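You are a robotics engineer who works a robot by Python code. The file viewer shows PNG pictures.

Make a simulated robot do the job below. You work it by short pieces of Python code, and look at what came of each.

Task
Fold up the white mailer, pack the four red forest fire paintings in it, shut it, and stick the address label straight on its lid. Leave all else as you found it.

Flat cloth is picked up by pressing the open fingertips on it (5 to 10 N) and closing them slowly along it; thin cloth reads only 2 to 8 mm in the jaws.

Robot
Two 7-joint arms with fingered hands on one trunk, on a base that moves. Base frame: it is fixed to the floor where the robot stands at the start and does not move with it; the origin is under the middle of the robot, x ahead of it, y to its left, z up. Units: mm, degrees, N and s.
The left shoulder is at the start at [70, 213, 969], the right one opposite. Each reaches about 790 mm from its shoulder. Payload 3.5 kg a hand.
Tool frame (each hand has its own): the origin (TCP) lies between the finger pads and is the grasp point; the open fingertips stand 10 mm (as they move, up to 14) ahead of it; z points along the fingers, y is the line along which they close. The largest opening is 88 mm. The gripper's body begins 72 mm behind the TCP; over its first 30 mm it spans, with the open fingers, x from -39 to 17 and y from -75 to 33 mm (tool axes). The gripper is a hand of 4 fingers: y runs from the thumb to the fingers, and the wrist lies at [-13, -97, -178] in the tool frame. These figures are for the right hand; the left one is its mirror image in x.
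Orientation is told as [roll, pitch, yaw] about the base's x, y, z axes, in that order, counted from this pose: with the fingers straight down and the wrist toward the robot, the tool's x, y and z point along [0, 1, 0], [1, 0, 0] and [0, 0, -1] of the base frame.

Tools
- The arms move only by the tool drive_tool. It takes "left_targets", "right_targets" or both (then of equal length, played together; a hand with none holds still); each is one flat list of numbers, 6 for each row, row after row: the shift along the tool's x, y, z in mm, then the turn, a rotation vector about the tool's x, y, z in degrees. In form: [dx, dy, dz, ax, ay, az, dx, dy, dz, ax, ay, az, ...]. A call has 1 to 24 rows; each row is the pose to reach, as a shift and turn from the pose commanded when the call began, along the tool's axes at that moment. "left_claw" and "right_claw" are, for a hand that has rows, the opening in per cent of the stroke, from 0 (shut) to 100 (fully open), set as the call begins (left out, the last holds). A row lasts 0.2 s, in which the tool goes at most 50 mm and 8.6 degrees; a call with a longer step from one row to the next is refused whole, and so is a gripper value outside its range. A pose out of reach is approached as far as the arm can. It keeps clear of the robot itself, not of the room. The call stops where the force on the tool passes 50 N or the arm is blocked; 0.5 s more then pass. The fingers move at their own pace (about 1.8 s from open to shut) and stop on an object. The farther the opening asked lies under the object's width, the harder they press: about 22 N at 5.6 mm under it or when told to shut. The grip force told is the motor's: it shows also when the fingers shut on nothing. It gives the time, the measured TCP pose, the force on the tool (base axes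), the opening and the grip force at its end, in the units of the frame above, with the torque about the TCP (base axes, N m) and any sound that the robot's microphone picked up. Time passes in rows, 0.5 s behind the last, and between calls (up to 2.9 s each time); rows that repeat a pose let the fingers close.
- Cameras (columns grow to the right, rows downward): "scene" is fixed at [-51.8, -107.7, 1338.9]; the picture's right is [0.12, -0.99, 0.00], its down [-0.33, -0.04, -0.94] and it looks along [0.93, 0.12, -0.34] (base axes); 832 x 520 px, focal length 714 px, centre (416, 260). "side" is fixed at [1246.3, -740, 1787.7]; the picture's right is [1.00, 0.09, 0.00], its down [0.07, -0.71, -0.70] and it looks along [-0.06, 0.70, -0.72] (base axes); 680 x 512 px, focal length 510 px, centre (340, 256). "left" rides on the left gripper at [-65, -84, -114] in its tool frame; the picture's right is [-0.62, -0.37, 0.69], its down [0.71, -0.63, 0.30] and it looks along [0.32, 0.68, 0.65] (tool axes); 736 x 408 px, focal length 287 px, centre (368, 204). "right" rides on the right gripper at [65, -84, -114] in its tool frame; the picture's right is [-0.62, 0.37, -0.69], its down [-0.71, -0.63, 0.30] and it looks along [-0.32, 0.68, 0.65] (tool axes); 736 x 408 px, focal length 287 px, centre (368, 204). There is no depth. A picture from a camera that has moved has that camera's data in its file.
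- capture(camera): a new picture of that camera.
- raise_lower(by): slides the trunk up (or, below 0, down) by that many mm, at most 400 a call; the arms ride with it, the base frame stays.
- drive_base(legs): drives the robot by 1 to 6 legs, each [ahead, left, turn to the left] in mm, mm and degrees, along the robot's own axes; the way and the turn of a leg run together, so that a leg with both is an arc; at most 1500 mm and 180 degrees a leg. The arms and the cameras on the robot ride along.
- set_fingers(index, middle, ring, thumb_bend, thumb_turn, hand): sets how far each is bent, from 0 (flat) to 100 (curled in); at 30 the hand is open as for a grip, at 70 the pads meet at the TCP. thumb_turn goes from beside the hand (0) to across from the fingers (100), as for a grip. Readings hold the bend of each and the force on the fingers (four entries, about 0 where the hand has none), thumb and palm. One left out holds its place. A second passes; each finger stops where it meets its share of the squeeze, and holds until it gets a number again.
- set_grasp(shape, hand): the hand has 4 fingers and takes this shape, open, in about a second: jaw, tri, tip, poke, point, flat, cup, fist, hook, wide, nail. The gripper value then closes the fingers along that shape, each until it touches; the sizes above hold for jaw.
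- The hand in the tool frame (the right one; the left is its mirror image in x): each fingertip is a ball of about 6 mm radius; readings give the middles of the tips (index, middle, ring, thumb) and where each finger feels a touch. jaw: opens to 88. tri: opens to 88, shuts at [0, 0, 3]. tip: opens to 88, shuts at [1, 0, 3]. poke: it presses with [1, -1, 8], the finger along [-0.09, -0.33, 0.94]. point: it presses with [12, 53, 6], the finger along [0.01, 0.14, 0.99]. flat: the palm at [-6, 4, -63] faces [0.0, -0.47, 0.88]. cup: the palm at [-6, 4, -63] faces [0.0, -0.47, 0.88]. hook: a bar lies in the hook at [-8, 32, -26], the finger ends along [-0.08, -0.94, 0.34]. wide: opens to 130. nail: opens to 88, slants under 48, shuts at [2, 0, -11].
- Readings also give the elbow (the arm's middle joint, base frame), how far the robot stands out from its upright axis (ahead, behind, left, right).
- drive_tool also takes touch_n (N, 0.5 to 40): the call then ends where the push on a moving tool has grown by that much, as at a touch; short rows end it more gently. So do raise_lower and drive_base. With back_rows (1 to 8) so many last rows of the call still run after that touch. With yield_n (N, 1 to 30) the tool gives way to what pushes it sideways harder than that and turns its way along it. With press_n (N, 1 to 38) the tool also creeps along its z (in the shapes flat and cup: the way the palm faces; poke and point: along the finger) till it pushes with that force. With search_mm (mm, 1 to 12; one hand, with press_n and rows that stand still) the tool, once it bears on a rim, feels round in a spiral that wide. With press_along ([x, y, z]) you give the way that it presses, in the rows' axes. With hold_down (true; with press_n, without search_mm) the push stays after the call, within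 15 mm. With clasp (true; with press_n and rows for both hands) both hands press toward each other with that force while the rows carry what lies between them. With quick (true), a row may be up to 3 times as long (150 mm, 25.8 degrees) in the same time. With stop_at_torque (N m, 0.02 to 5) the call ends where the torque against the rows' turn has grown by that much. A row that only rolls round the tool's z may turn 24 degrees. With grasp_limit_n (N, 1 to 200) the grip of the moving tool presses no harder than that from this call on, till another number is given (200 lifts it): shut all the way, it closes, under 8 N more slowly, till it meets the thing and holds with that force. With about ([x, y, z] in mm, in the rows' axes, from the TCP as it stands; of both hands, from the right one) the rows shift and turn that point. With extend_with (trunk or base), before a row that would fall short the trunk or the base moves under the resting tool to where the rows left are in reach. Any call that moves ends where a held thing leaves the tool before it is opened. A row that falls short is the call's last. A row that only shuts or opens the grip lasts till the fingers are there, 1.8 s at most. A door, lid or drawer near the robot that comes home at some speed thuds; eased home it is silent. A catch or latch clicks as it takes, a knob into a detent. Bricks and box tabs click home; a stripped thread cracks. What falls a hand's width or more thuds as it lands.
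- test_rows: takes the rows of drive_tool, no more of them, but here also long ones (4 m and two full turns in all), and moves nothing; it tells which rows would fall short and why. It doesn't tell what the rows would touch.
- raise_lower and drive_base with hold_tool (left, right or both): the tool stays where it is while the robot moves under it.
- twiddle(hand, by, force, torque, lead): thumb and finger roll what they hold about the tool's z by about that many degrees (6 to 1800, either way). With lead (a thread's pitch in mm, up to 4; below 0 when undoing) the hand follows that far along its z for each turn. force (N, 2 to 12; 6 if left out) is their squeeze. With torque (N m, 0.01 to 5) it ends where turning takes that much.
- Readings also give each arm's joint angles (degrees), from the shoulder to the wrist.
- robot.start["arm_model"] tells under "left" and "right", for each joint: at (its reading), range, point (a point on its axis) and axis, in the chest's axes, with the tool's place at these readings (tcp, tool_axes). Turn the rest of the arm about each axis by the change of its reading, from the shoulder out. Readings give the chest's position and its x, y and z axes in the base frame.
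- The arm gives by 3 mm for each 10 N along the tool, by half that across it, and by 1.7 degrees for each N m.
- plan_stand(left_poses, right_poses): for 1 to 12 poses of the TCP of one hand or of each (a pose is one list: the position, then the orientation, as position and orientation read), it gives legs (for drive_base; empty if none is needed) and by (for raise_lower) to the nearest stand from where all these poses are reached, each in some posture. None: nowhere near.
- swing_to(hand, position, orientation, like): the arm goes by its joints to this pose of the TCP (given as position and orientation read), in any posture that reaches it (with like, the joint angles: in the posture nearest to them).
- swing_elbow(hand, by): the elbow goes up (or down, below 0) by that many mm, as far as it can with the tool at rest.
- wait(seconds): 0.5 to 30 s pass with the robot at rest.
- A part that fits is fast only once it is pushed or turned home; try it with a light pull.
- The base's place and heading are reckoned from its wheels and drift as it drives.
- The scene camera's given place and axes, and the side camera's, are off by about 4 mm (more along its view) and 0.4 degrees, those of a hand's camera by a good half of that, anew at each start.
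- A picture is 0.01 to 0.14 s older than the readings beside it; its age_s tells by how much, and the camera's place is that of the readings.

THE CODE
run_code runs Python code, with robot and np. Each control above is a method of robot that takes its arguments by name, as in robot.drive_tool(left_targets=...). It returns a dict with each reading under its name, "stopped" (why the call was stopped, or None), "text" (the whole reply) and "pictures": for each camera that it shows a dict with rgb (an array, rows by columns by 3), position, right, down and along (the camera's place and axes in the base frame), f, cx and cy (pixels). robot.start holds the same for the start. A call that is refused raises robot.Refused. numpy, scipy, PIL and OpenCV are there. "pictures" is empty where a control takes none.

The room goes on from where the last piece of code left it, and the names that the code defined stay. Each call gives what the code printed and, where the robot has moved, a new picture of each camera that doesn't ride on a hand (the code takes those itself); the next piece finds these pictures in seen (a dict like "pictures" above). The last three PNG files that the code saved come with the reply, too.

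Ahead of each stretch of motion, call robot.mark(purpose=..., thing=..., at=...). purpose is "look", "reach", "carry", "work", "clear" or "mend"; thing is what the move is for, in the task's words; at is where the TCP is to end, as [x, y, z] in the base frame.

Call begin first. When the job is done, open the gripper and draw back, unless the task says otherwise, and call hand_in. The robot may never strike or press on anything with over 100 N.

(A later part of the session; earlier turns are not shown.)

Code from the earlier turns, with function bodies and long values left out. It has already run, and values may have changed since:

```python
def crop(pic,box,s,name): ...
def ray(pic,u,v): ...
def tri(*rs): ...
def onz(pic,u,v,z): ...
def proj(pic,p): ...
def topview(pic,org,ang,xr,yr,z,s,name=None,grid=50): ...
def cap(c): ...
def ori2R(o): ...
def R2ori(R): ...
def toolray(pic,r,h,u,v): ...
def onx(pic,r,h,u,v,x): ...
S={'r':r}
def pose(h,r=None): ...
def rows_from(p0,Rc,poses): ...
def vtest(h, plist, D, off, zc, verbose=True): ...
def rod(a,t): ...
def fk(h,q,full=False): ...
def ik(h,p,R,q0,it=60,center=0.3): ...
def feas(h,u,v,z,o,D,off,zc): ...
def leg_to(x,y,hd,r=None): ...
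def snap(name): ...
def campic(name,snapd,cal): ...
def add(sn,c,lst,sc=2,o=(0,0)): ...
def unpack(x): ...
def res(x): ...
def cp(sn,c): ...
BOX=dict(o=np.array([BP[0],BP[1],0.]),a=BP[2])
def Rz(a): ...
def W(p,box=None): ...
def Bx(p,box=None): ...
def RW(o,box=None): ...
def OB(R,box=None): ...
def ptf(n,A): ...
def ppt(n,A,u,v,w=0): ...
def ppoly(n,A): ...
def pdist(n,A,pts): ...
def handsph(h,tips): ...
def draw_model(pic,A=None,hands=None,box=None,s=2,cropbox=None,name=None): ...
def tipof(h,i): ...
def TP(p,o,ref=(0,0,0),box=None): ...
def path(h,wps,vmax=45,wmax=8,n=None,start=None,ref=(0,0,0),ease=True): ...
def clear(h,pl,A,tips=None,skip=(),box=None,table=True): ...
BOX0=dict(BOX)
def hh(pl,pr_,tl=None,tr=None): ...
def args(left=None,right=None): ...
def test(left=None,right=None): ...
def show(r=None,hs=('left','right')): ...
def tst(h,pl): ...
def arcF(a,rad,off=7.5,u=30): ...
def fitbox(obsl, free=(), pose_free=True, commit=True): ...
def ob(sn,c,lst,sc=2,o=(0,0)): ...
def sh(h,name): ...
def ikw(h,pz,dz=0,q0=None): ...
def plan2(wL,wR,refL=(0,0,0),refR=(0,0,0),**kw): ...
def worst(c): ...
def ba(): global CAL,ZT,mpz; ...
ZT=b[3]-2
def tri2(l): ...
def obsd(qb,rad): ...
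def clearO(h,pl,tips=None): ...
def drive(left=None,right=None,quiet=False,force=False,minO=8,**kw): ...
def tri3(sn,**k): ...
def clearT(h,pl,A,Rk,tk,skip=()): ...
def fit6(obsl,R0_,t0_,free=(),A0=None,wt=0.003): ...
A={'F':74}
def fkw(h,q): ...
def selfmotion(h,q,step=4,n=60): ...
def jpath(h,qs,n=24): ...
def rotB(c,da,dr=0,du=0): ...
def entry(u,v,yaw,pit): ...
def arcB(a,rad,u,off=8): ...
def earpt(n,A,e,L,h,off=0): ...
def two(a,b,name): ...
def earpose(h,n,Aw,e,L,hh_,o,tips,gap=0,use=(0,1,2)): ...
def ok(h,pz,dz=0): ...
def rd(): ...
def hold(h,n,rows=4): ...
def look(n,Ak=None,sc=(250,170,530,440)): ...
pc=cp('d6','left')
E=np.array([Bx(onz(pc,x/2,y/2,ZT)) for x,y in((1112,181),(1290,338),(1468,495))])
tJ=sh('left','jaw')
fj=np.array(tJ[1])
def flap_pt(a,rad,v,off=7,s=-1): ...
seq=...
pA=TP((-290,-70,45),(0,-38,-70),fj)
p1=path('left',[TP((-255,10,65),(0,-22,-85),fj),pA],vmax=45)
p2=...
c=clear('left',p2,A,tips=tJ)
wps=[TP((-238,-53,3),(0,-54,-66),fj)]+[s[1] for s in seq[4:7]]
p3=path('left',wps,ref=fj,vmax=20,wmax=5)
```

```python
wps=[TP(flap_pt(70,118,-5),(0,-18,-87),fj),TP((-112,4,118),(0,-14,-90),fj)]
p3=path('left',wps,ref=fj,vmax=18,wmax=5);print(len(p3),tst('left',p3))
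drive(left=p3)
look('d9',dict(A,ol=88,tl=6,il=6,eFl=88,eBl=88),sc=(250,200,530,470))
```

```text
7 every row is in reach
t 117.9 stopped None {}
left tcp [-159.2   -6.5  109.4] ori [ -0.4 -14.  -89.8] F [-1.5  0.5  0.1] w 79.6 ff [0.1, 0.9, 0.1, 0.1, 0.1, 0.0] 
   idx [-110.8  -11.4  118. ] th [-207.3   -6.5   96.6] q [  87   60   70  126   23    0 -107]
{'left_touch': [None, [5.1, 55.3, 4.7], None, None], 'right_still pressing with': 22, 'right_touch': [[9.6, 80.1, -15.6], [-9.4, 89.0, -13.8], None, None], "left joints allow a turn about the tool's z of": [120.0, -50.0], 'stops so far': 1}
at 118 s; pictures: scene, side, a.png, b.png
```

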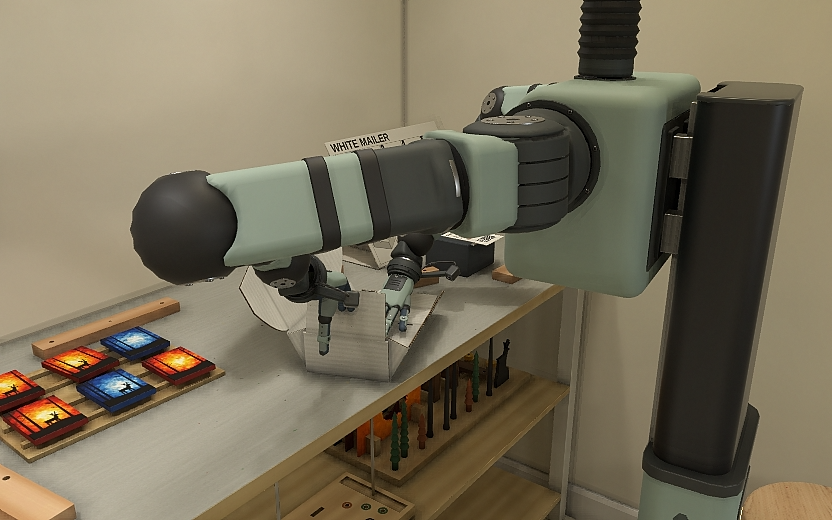

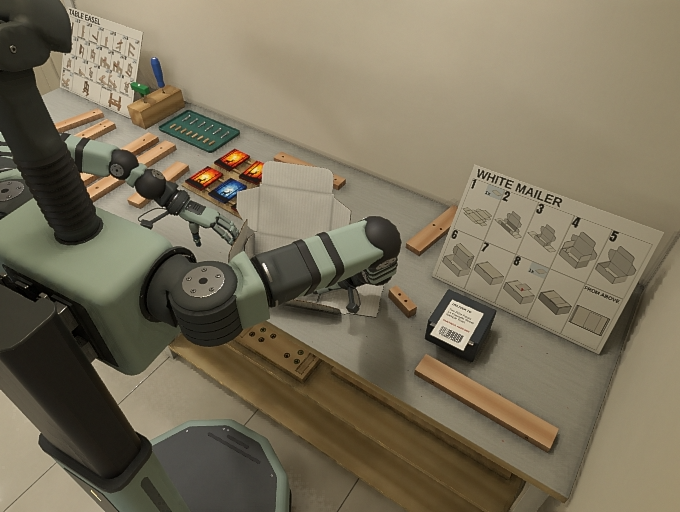

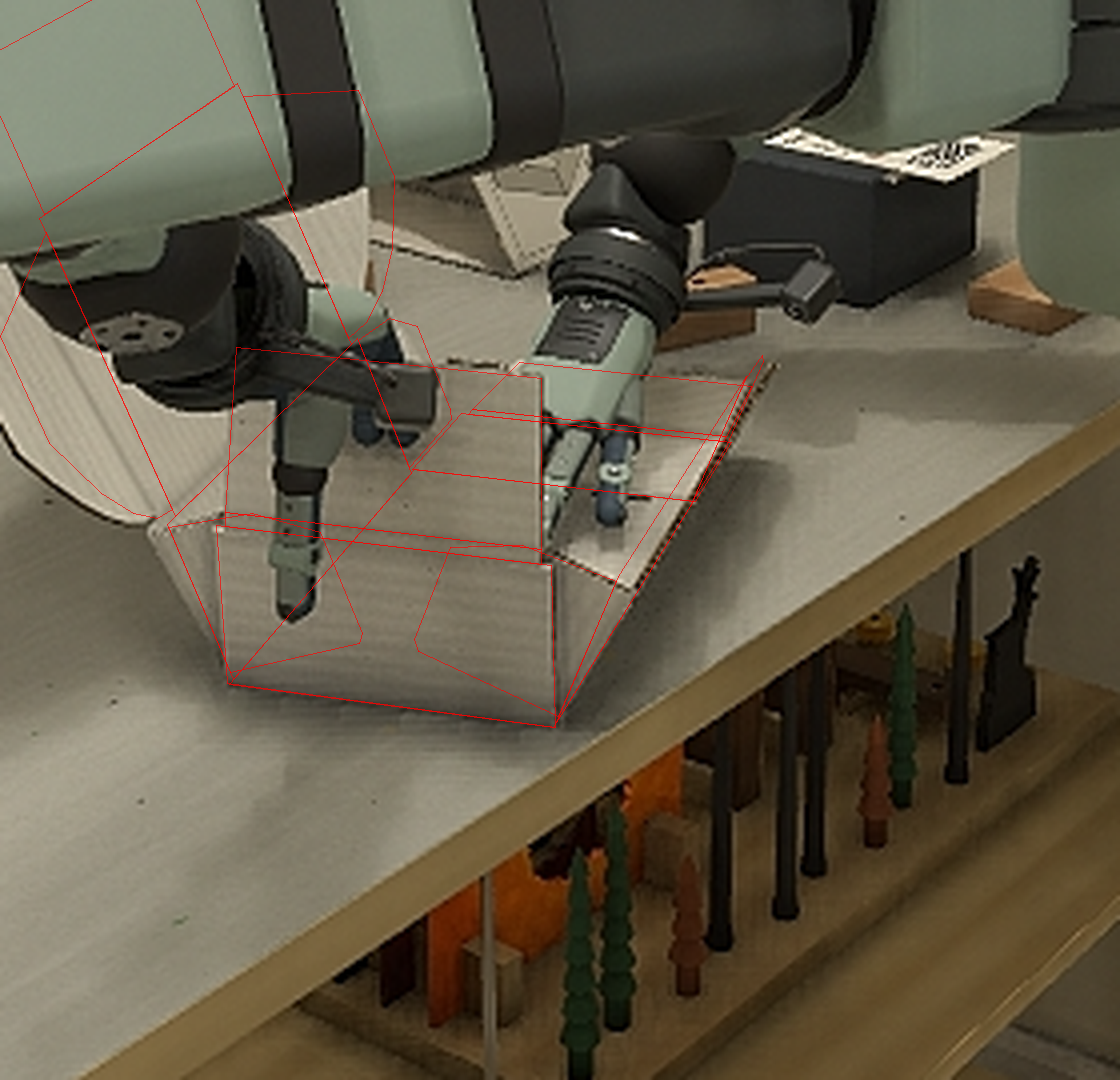

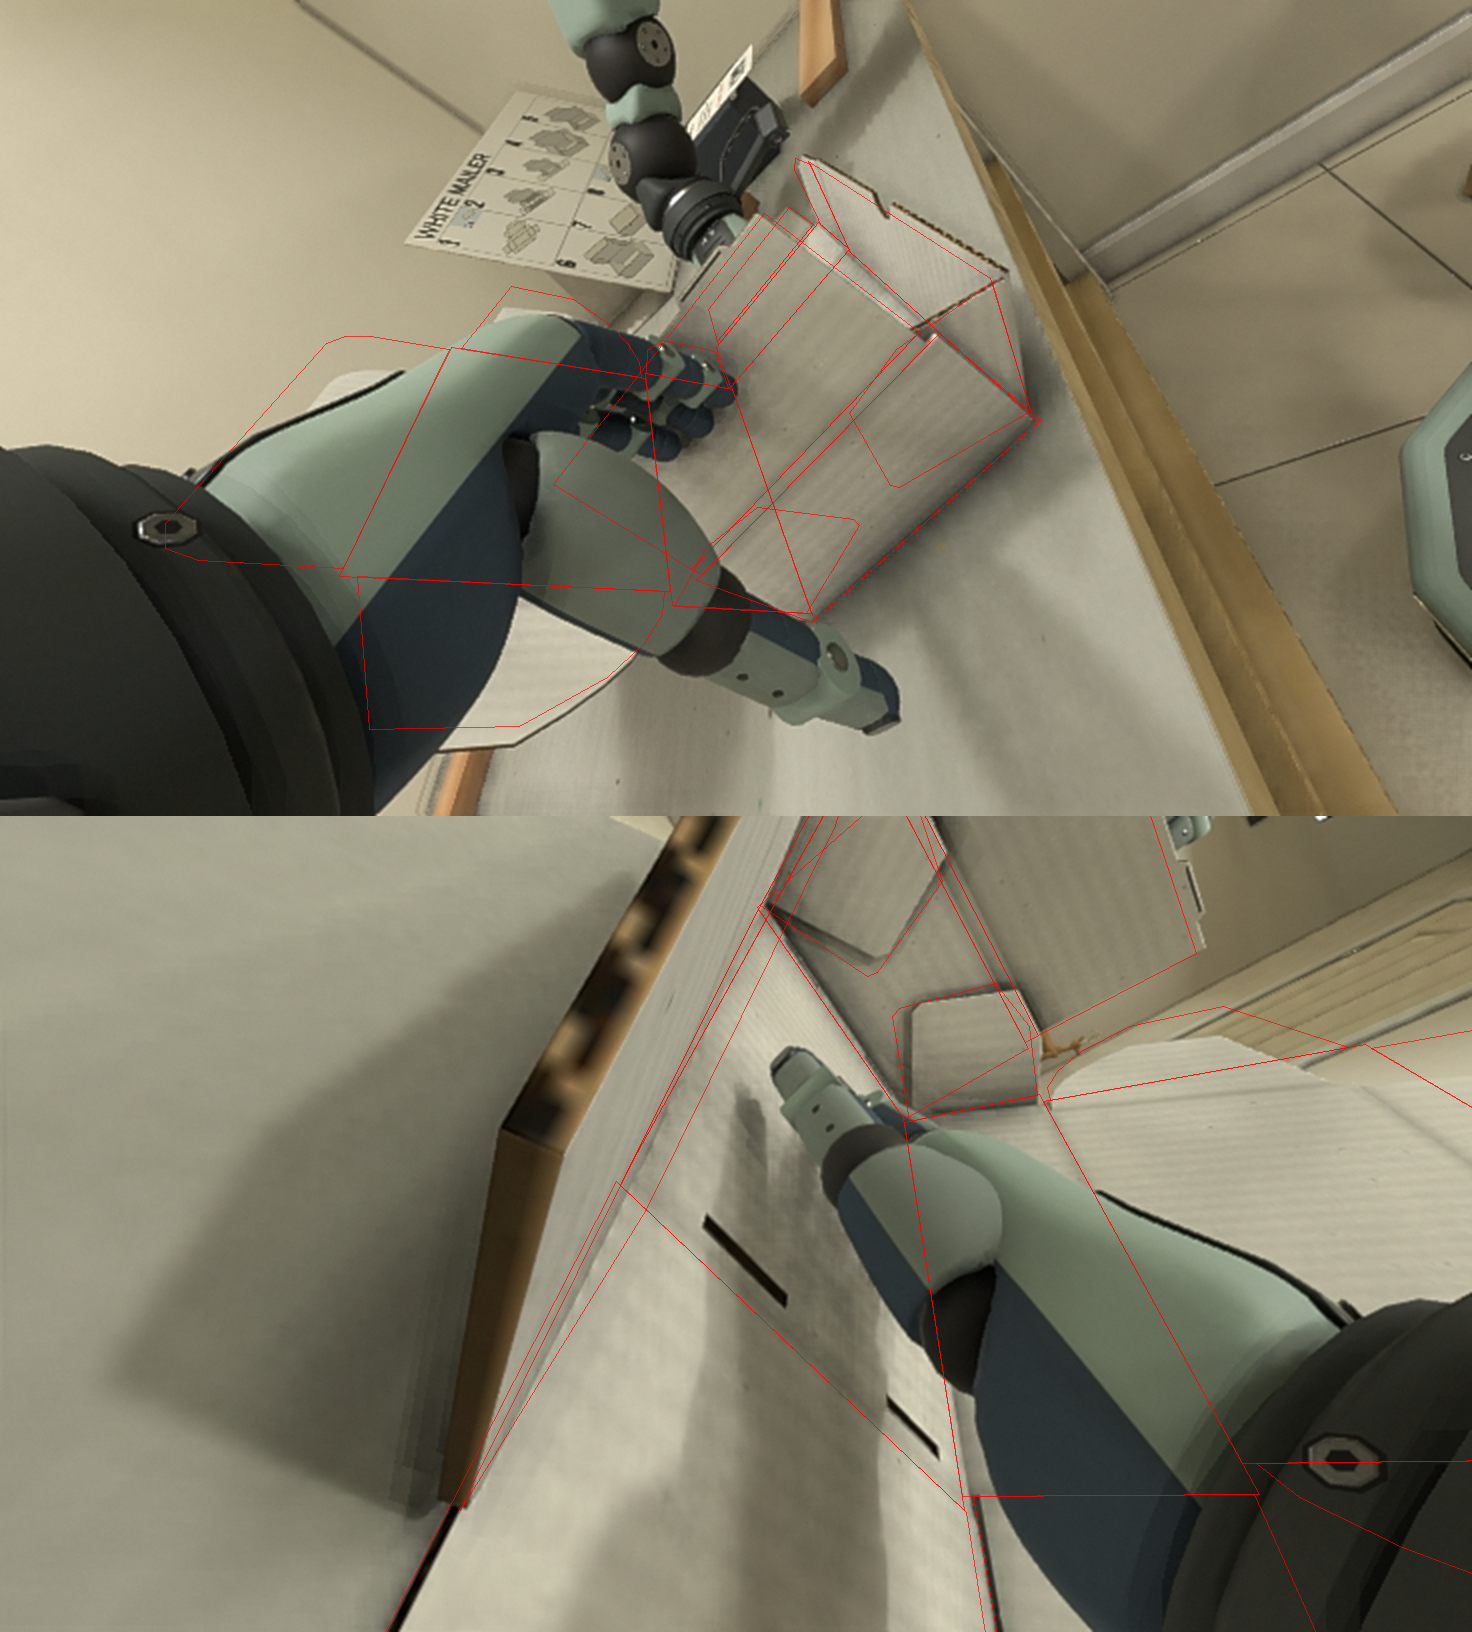

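```python
def tipc(c,h='left'):
    m=1 if h=='left' else -1
    return np.array([8.8*m,6+43.7*c,3.3+3*np.sin(np.pi*c)])
def rollpt(phi,rho,v,s=-1,Hh=(106,73)):
    f=np.radians(phi);x=-Hh[0]+rho*np.sin(f)-7*np.cos(f);z=Hh[1]+rho*np.cos(f)+7*np.sin(f)
    return np.array([x*(-s),v,z])
def rollrows(h,phis,pitches,c0,c1,rho,v,yaw,lag=0.0):
    out=[];s=-1 if h=='left' else 1
    for k,(f,pt_,rh) in enumerate(zip(phis,pitches,rho)):
        t=0.2*(k+1)+lag;c=max(c1,c0-t/1.8)
        out.append(TP(rollpt(f,rh,v,s),(0,pt_,yaw),tipc(c,h)))
    return out
phis=[12,25,38,51,64,76,86,92];pits=[-15,-16,-18,-19,-21,-22,-22,-22]
p4=rollrows('left',phis,pits,1,.58,[47]*8,5,-90,lag=.15)
print([Bx(p).round() for p,R in p4],tst('left',p4),min(hh(p4,[pose('right')])))
robot.mark(purpose='work',thing='roll the left side wall over',at=p4[-1][0].tolist())
drive(left=p4,left_claw=58)
print(S['r']['left_fingertips'])
look('d10',dict(A,ol=90,tl=46,il=46,eFl=90,eBl=90,F=62,B=62),sc=(250,200,530,470))
```

```text
[array([-144.,   -4.,  115.]), array([-129.,   -4.,  114.]), array([-114.,   -4.,  111.]), array([-106.,   -4.,  104.]), array([-98.,  -4.,  94.]), array([-93.,  -4.,  85.]), array([-91.,  -4.,  77.]), array([-90.,  -4.,  72.])] every row is in reach (87, 'midT', 'midT')
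t 122.2 stopped None {}
left tcp [-88.9  -2.6  76.7] ori [  0.4 -22.6 -90.5] F [-1.9 -0.9  7.2] w 52.0 ff [2.7, 5.3, 0.1, 0.1, 0.1, 0.1] 
   idx [-57.7  -7.8  86.2] th [-117.5   -1.8   61.8] q [  75   49   72  115    9    2 -114]
{'left_touch': [[-8.1, 34.0, 10.4], [7.9, 32.3, 9.5], None, None], 'right_still pressing with': 22, 'right_touch': [[9.9, 80.1, -16.6], [-9.3, 88.6, -14.2], None, None], "left joints allow a turn about the tool's z of": [130.0, -60.0], 'stops so far': 1}
[[-5.0, 32.5, 3.2], [8.2, 33.2, 2.7], [22.3, 32.1, -0.6], [0.5, -32.1, 2.7]]
at 122 s; pictures: scene, side, a.png, b.png
```

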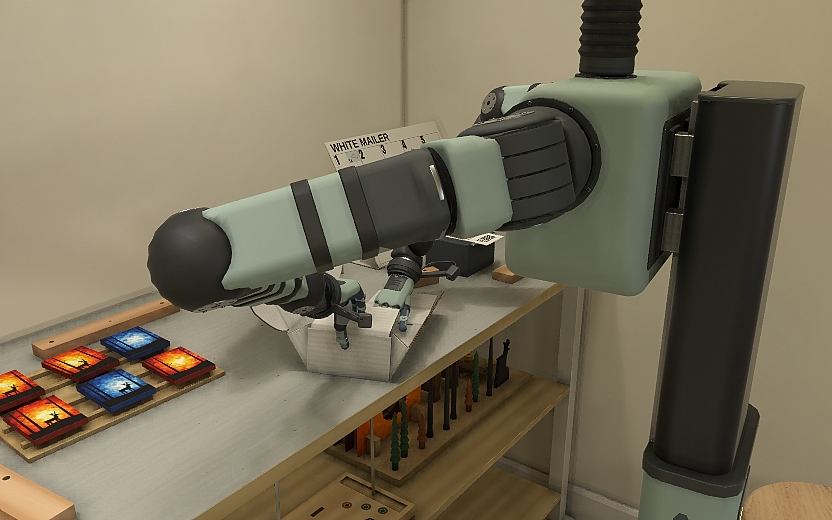

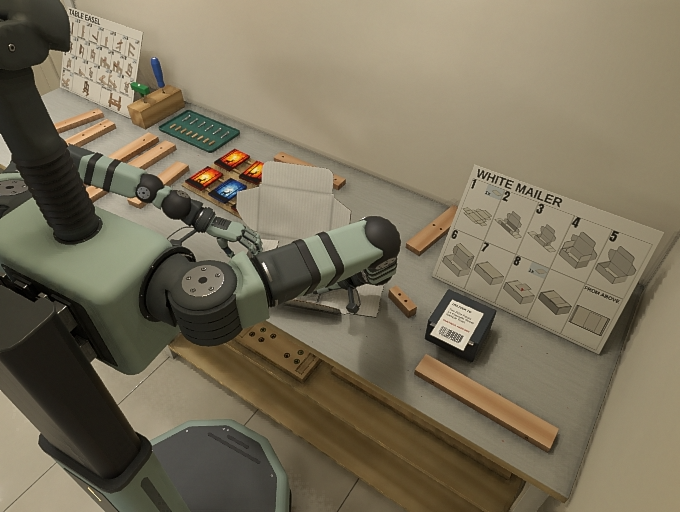

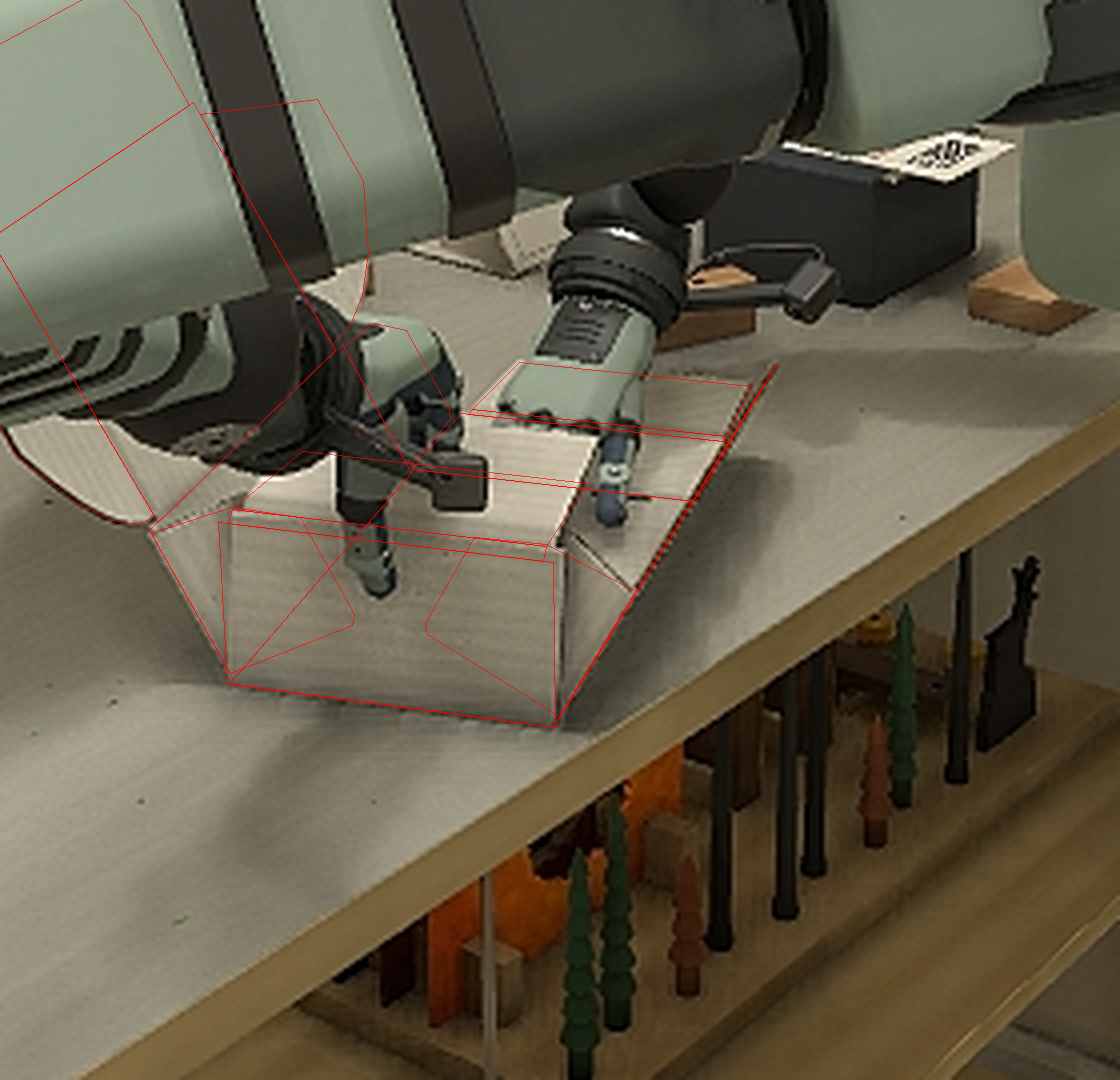

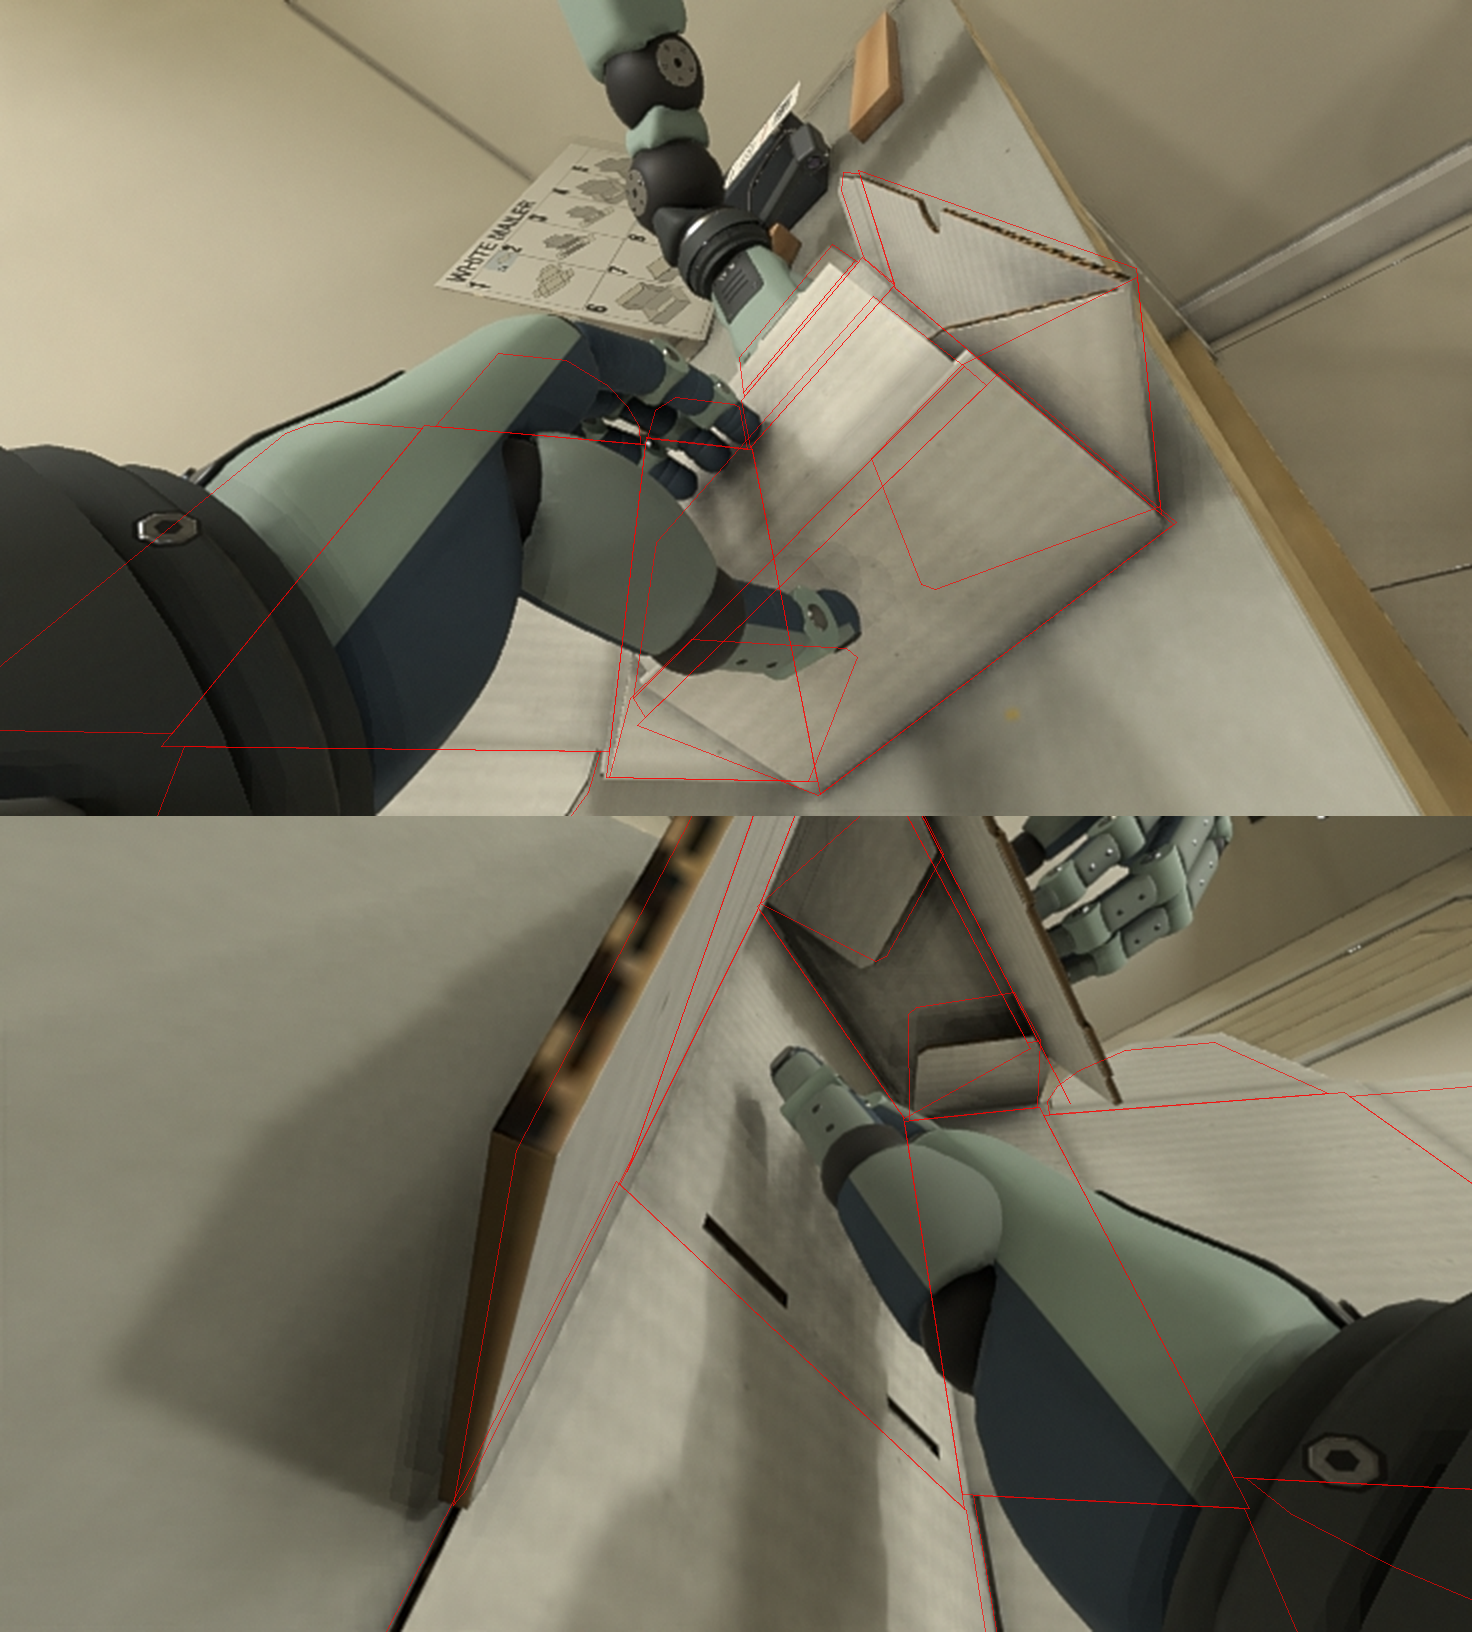

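```python
A.update(ol=98,tl=40,il=40,eFl=100,eBl=115,F=62,B=62)
o=ob('d10','left',[('ol',-179,-68,968,353),('ol',-179,68,641,681),('il',-250.5,-61,833,263),('F',-105,-137,1135,280),('eFr',143,-132,846,178),('ol',-109,-68,1166,521),('ol',-109,68,819,793),('B',-105,136,603,773)],2)
o+=ob('d10','right',[('il',-250.5,61,1116,288),('eBl',-168,74,920,232),('eBl',-168,118,1020,226),('eFl',-168,-74,868,150),('eFl',-168,-118,936,40),('lid',-97,136,1048,296),('wl',-158,238,1222,218)],2)
o+=ob('d10','scene',[('ol',-179,-68,565,549),('ol',-179,68,233,510),('il',-250.5,-61,597,443),('F',-105,-137,634,592),('B',-105,136,151,532)],4,(250,200))
fitbox(o,free=('ol','tl','il','eFl','eBl','F','B','lid'))
for n in('eFl','eBl'):print(n,ppoly(n,A).round(1).tolist())
print(ppoly('tl',A).round(1).tolist(),ppoly('il',A).round(1).tolist())
draw_model(cp('d10','scene'),A,s=4,cropbox=(250,200,530,470),name='a.png')
two(draw_model(cp('d10','left'),A,s=2),draw_model(cp('d10','right'),A,s=2),'b.png')
```

```text
box in BOX0 [-58.8   8.6   0. ] 17.33 {'ol': np.float64(102.0), 'tl': np.float64(16.6), 'il': np.float64(50.7), 'eFl': np.float64(121.6), 'eBl': np.float64(117.8), 'F': np.float64(60.7), 'B': np.float64(63.7), 'lid': np.float64(-1.1)} res [ 0.3  0.2  1.  -0.1  0.1  1.2 -0.5 -3.3 -1.  -2.6  1.5  1.6 -2.2  0.4  1.  -0.6  0.6  0.2  0.6  1.1  2.9 -4.   2.4  1.6 -1.3 -0.5 -1.4  0.3 -1.3
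 -0.2 -0.8  0.1 -0.3 -0.  -0.9 -0.4  0.3 -0.9  0.5 -1.1]
eFl [[-105.0, -68.5, 3.6], [-73.5, -23.9, 28.6], [-72.0, -23.6, 33.3], [-72.0, -45.1, 71.7], [-85.1, -70.6, 73.5], [-105.0, -100.2, 60.3]]
eBl [[-105.0, 68.3, 3.7], [-77.0, 20.7, 27.2], [-75.6, 20.1, 32.0], [-75.6, 39.6, 71.4], [-87.3, 65.7, 74.2], [-105.0, 97.1, 62.0]]
[[-94.4, -64.0, 69.5], [-91.5, -64.0, 74.7], [-91.5, 64.0, 74.7], [-94.4, 64.0, 69.5]] [[-91.5, -64.0, 74.7], [-27.1, -61.0, 86.8], [-27.1, 61.0, 86.8], [-91.5, 64.0, 74.7]]
at 122 s; pictures: a.png, b.png
```

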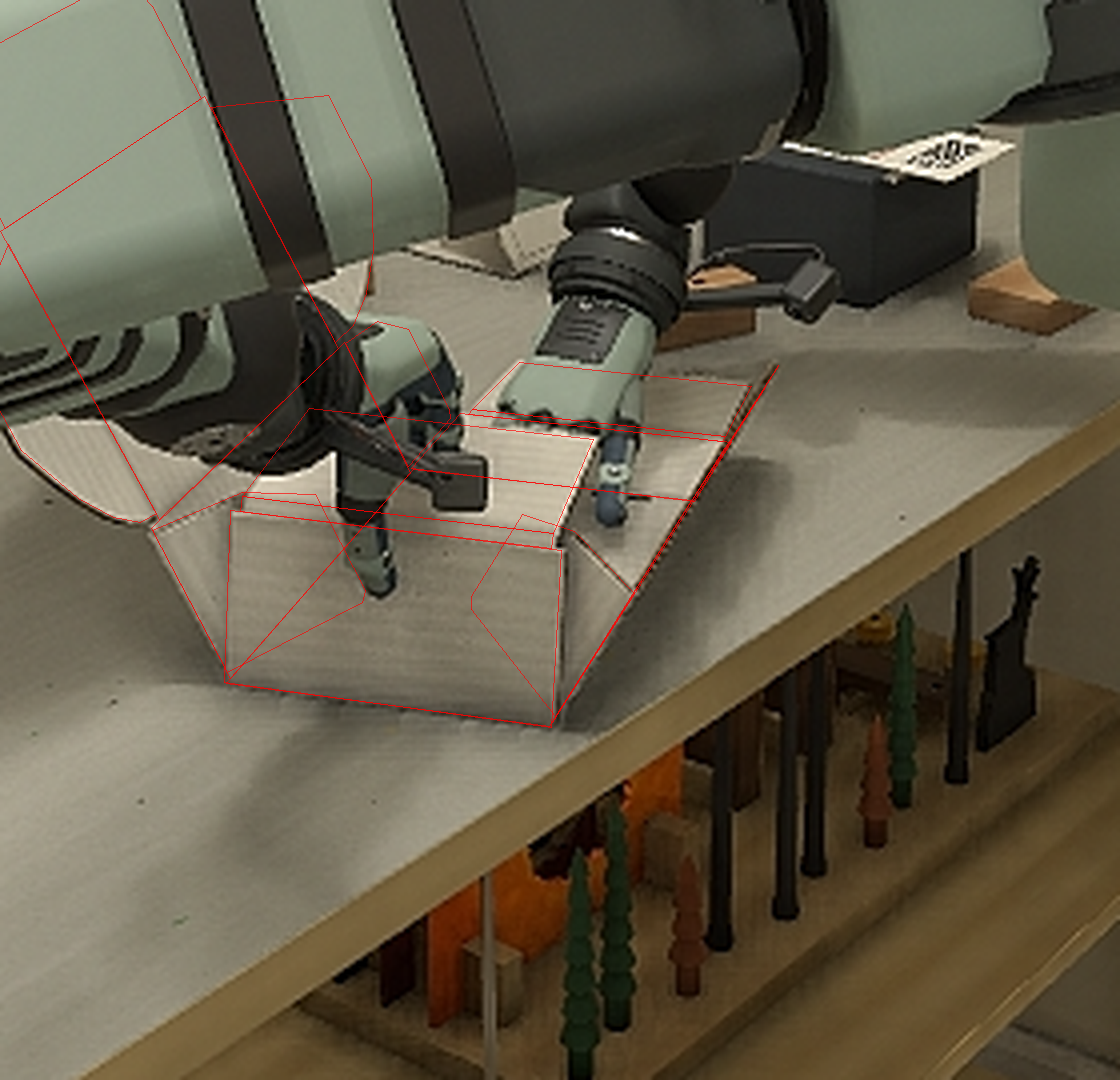

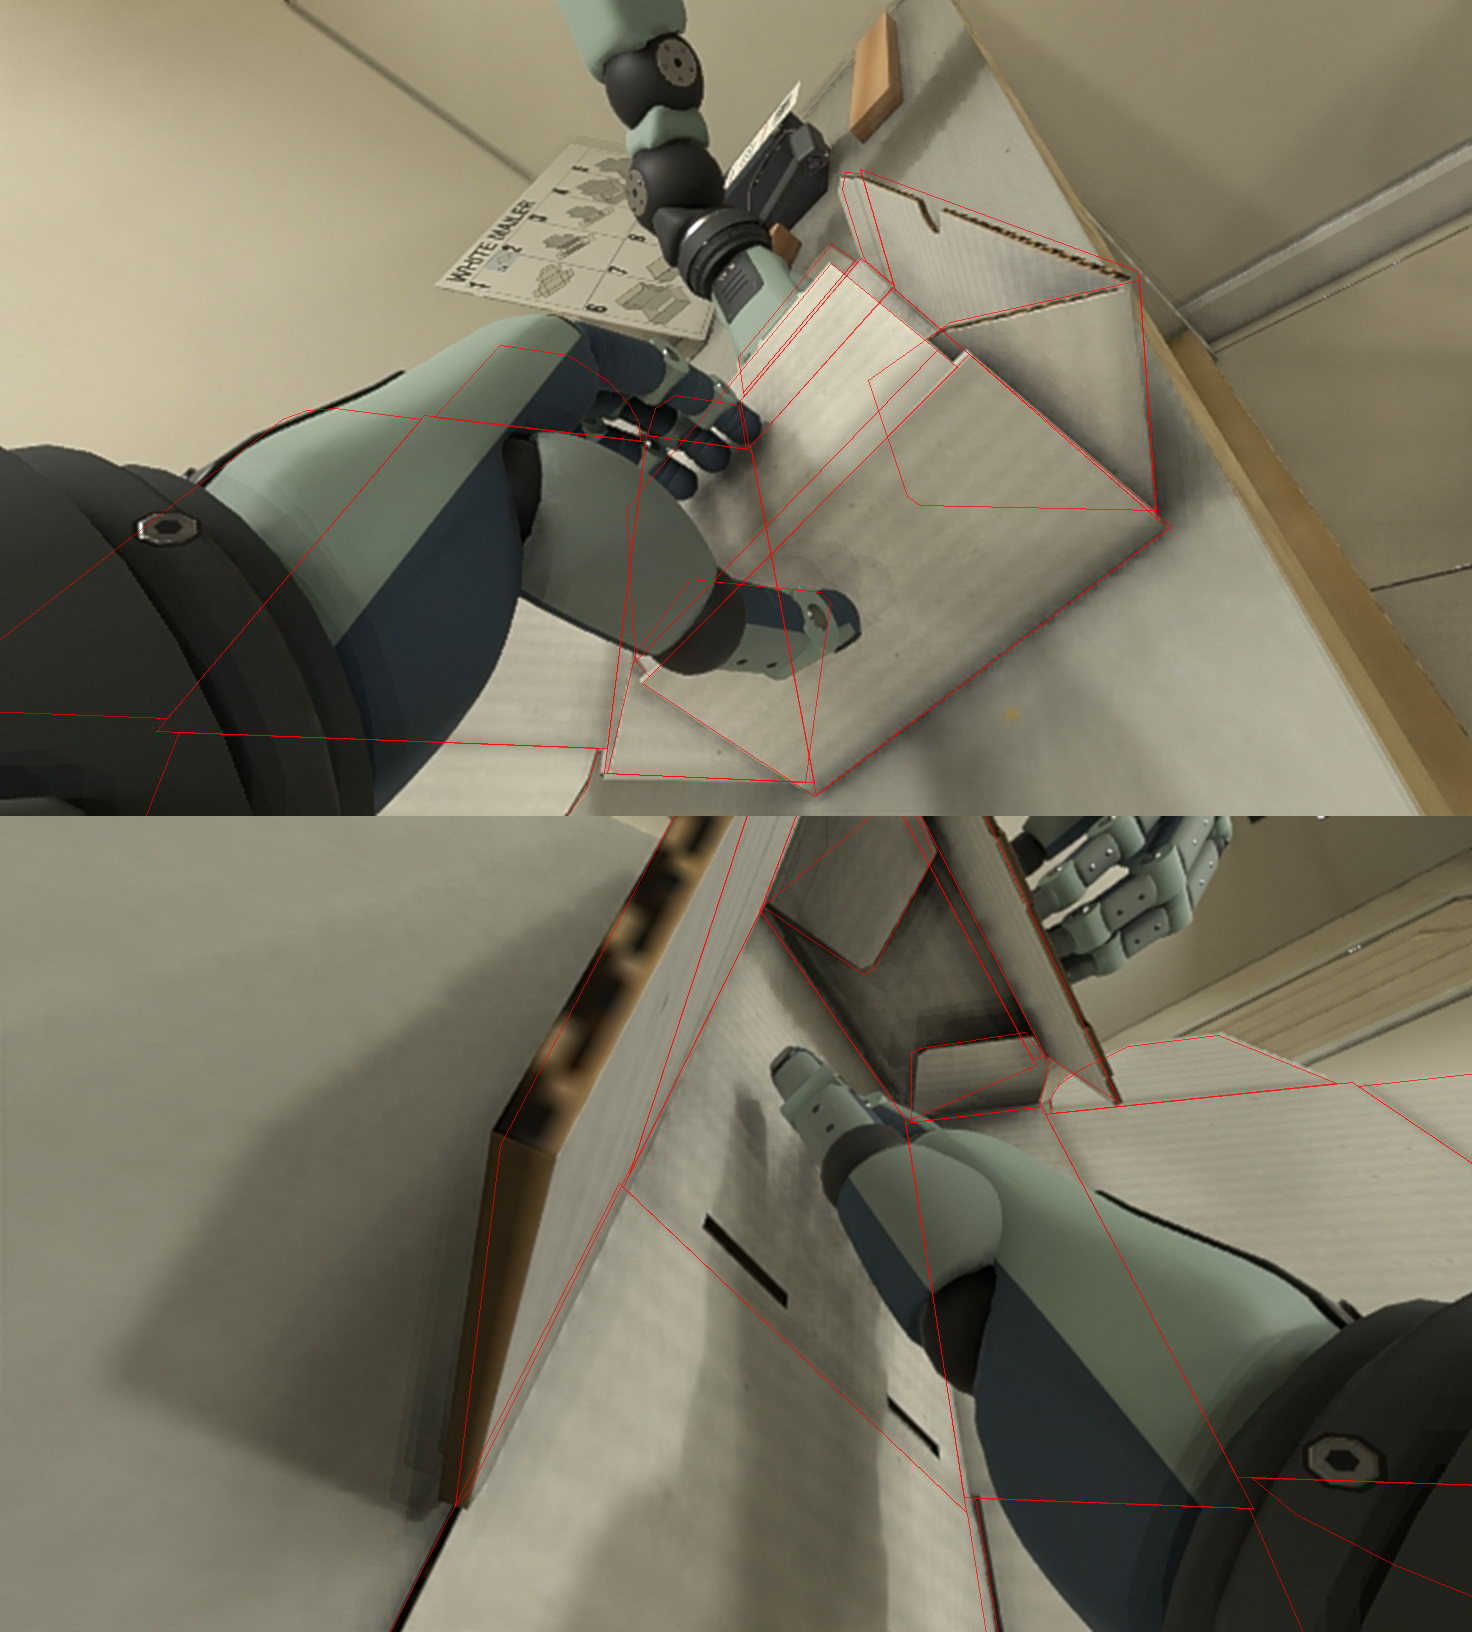

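```python
def jawtips(h,cf,ct=None):
    ct=cf if ct is None else ct
    t=[[4.8,6.3+43.7*cf,2.8],[-8.5,6.6+43.7*cf,3.2],[-22.8,6.2+43.7*cf,-.2],[0,-7-43.7*ct,2.6]]
    return t if h=='right' else [[-a,b,c] for a,b,c in t]
def Rax(y,z):
    z=np.array(z,float);z/=np.linalg.norm(z);y=np.array(y,float);y-=z*(y@z);y/=np.linalg.norm(y)
    return Rz(BOX['a'])@np.c_[np.cross(y,z),y,z]
Ah=dict(A,ol=91,tl=25,il=55,eFl=100,eBl=100,F=62,B=63)
for dz in(0,78):
  for o_ in((0,-32,0),(0,-32,20),(0,-28,35),(10,-10,15),(-15,-10,15)):
    tR=jawtips('right',.4);pz=TP((-62,-36,88),o_,tR[1])
    print(dz,o_,ok('right',pz,dz),'wrist',Bx(pz[0]+pz[1]@[-13,-97,-178]).round(),'idx',Bx(pz[0]+pz[1]@tR[0]).round(),'th',Bx(pz[0]+pz[1]@tR[3]).round())
for tilt in(10,20,30):
  for az in(14,22):
    t_,a_=np.radians([tilt,az]);Rl=Rax([np.sin(a_),np.cos(a_),0],[np.cos(a_)*np.cos(t_),-np.sin(a_)*np.cos(t_),-np.sin(t_)])
    tl=jawtips('left',1);pz=TP((-91,75,54),Rl,tl[0])
    print(tilt,az,OB(Rl).round(),ok('left',pz,0),ok('left',pz,78),'th',Bx(pz[0]+pz[1]@tl[3]).round(),'ring',Bx(pz[0]+pz[1]@tl[2]).round(),clear('left',[pz],dict(Ah,B=89,F=88,eBl=90,eFl=90),tips=tl,skip=('idxT','midT','ringT','thT')))
```

```text
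0 (0, -32, 0) ([11, 23, 93, 131, -82, 37, -172], 89, 0) wrist [ -58. -235.  178.] idx [-75. -36.  88.] th [-71. -77.  63.]
0 (0, -32, 20) ([44, 45, 66, 134, -58, 40, -156], 0, 10) wrist [  10. -221.  178.] idx [-74. -41.  88.] th [-56. -78.  63.]
0 (0, -28, 35) ([84, 42, 32, 132, -46, 33, -124], 0, 12) wrist [  52. -191.  191.] idx [-73. -44.  88.] th [-44. -76.  66.]
0 (10, -10, 15) ([101, 32, 41, 137, 3, 53, -57], 0, 7) wrist [  12. -172.  242.] idx [-74. -40.  91.] th [-58. -85.  82.]
0 (-15, -10, 15) ([61, 31, 72, 136, -17, 92, -120], 0, 8) wrist [ -64. -192.  240.] idx [-75. -39.  85.] th [-58. -84.  78.]
78 (0, -32, 0) ([13, 27, 87, 114, -74, 31, -172], 6, 0) wrist [ -58. -235.  178.] idx [-75. -36.  88.] th [-71. -77.  63.]
78 (0, -32, 20) ([43, 39, 58, 117, -61, 31, -146], 0, 23) wrist [  10. -221.  178.] idx [-74. -41.  88.] th [-56. -78.  63.]
78 (0, -28, 35) ([71, 36, 33, 117, -51, 26, -124], 0, 27) wrist [  52. -191.  191.] idx [-73. -44.  88.] th [-44. -76.  66.]
78 (10, -10, 15) ([84, 30, 36, 125, -21, 51, -80], 0, 19) wrist [  12. -172.  242.] idx [-74. -40.  91.] th [-58. -85.  82.]
78 (-15, -10, 15) ([72, 23, 52, 125, -6, 84, -90], 0, 19) wrist [ -64. -192.  240.] idx [-75. -39.  85.] th [-58. -84.  78.]
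10 14 [-80.   0. -14.] ([47, 48, 71, 99, -37, -5, -42], 0, 45) ([36, 38, 75, 78, -41, -15, -39], 0, 43) th [-116.  -22.   49.] ring [-99.  77.  27.] [(-3, 'idx', 'ol')]
10 22 [-80.   0. -22.] ([50, 48, 70, 94, -32, -15, -38], 0, 50) ([40, 38, 74, 73, -37, -25, -36], 0, 47) th [-130.  -18.   49.] ring [-98.  78.  27.] [(-1, 'idx', 'B')]
20 14 [-70.   0. -14.] ([54, 50, 68, 106, -30, 5, -46], 0, 38) ([43, 42, 70, 87, -35, -4, -46], 0, 49) th [-117.  -22.   50.] ring [-103.   78.   29.] [(-3, 'idx', 'ol')]
20 22 [-70.   0. -22.] ([57, 51, 68, 101, -24, -5, -44], 0, 43) ([46, 42, 70, 83, -30, -14, -44], 0, 54) th [-130.  -18.   50.] ring [-102.   79.   29.] [(-1, 'idx', 'B')]
30 14 [-60.  -0. -14.] ([60, 52, 66, 112, -22, 16, -49], 0, 32) ([49, 44, 67, 95, -29, 8, -51], 0, 49) th [-118.  -22.   50.] ring [-107.   79.   32.] [(-4, 'idx', 'ol')]
30 22 [-60.   0. -22.] ([63, 53, 66, 108, -16, 5, -48], 0, 36) ([52, 45, 67, 92, -23, -2, -50], 0, 52) th [-131.  -17.   50.] ring [-106.   81.   32.] [(-1, 'idx', 'ol')]
at 122 s; pictures: none, as the robot has not moved
```

```python
p,R=pose('left')
d=Rz(BOX['a'])@np.array([-13,0,1.5])
robot.mark(purpose='mend',thing='left side wall of the white mailer, ears jammed under it',at=(p+d).tolist())
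drive(left=[(p+d*k/3,R) for k in(1,2,3)])
snap('d11')
A.update(ol=92,tl=22,il=55,eFl=108,eBl=108)
fm=tipof('right',1)
pl=path('right',[TP((28,0,45),(0,-11,78),fm),TP((35,-10,75),(0,-13,62),fm)],ref=fm,vmax=35)
print(clear('right',pl,A),min(hh([pose('left')],pl)))
look('d11',sc=(250,200,530,470))
```

```text
t 123.3 stopped None {}
left tcp [-101.7   -4.6   78.2] ori [  0.5 -22.6 -90.4] F [ 1.4 -0.1  7.1] w 51.7 ff [0.0, 6.3, 0.0, 0.1, 0.0, 0.0] 
   idx [-71.5  -9.3  87.4] th [-130.3   -3.9   63.3] q [  76   51   71  116    9    1 -115]
{'left_touch': [None, [8.2, 32.6, 9.7], None, None], 'right_still pressing with': 22, 'right_touch': [[10.1, 80.5, -17.4], [-9.0, 89.4, -14.0], [-27.0, 80.9, -16.8], None], "left joints allow a turn about the tool's z of": [130.0, -60.0], 'stops so far': 1}
[(14, 'midT', 'base'), (35, 'thT', 'F'), (35, 'thT', 'F'), (34, 'th', 'F'), (32, 'th', 'F')] (94, 'midT', 'midT')
at 123 s; pictures: scene, side, a.png, b.png
```

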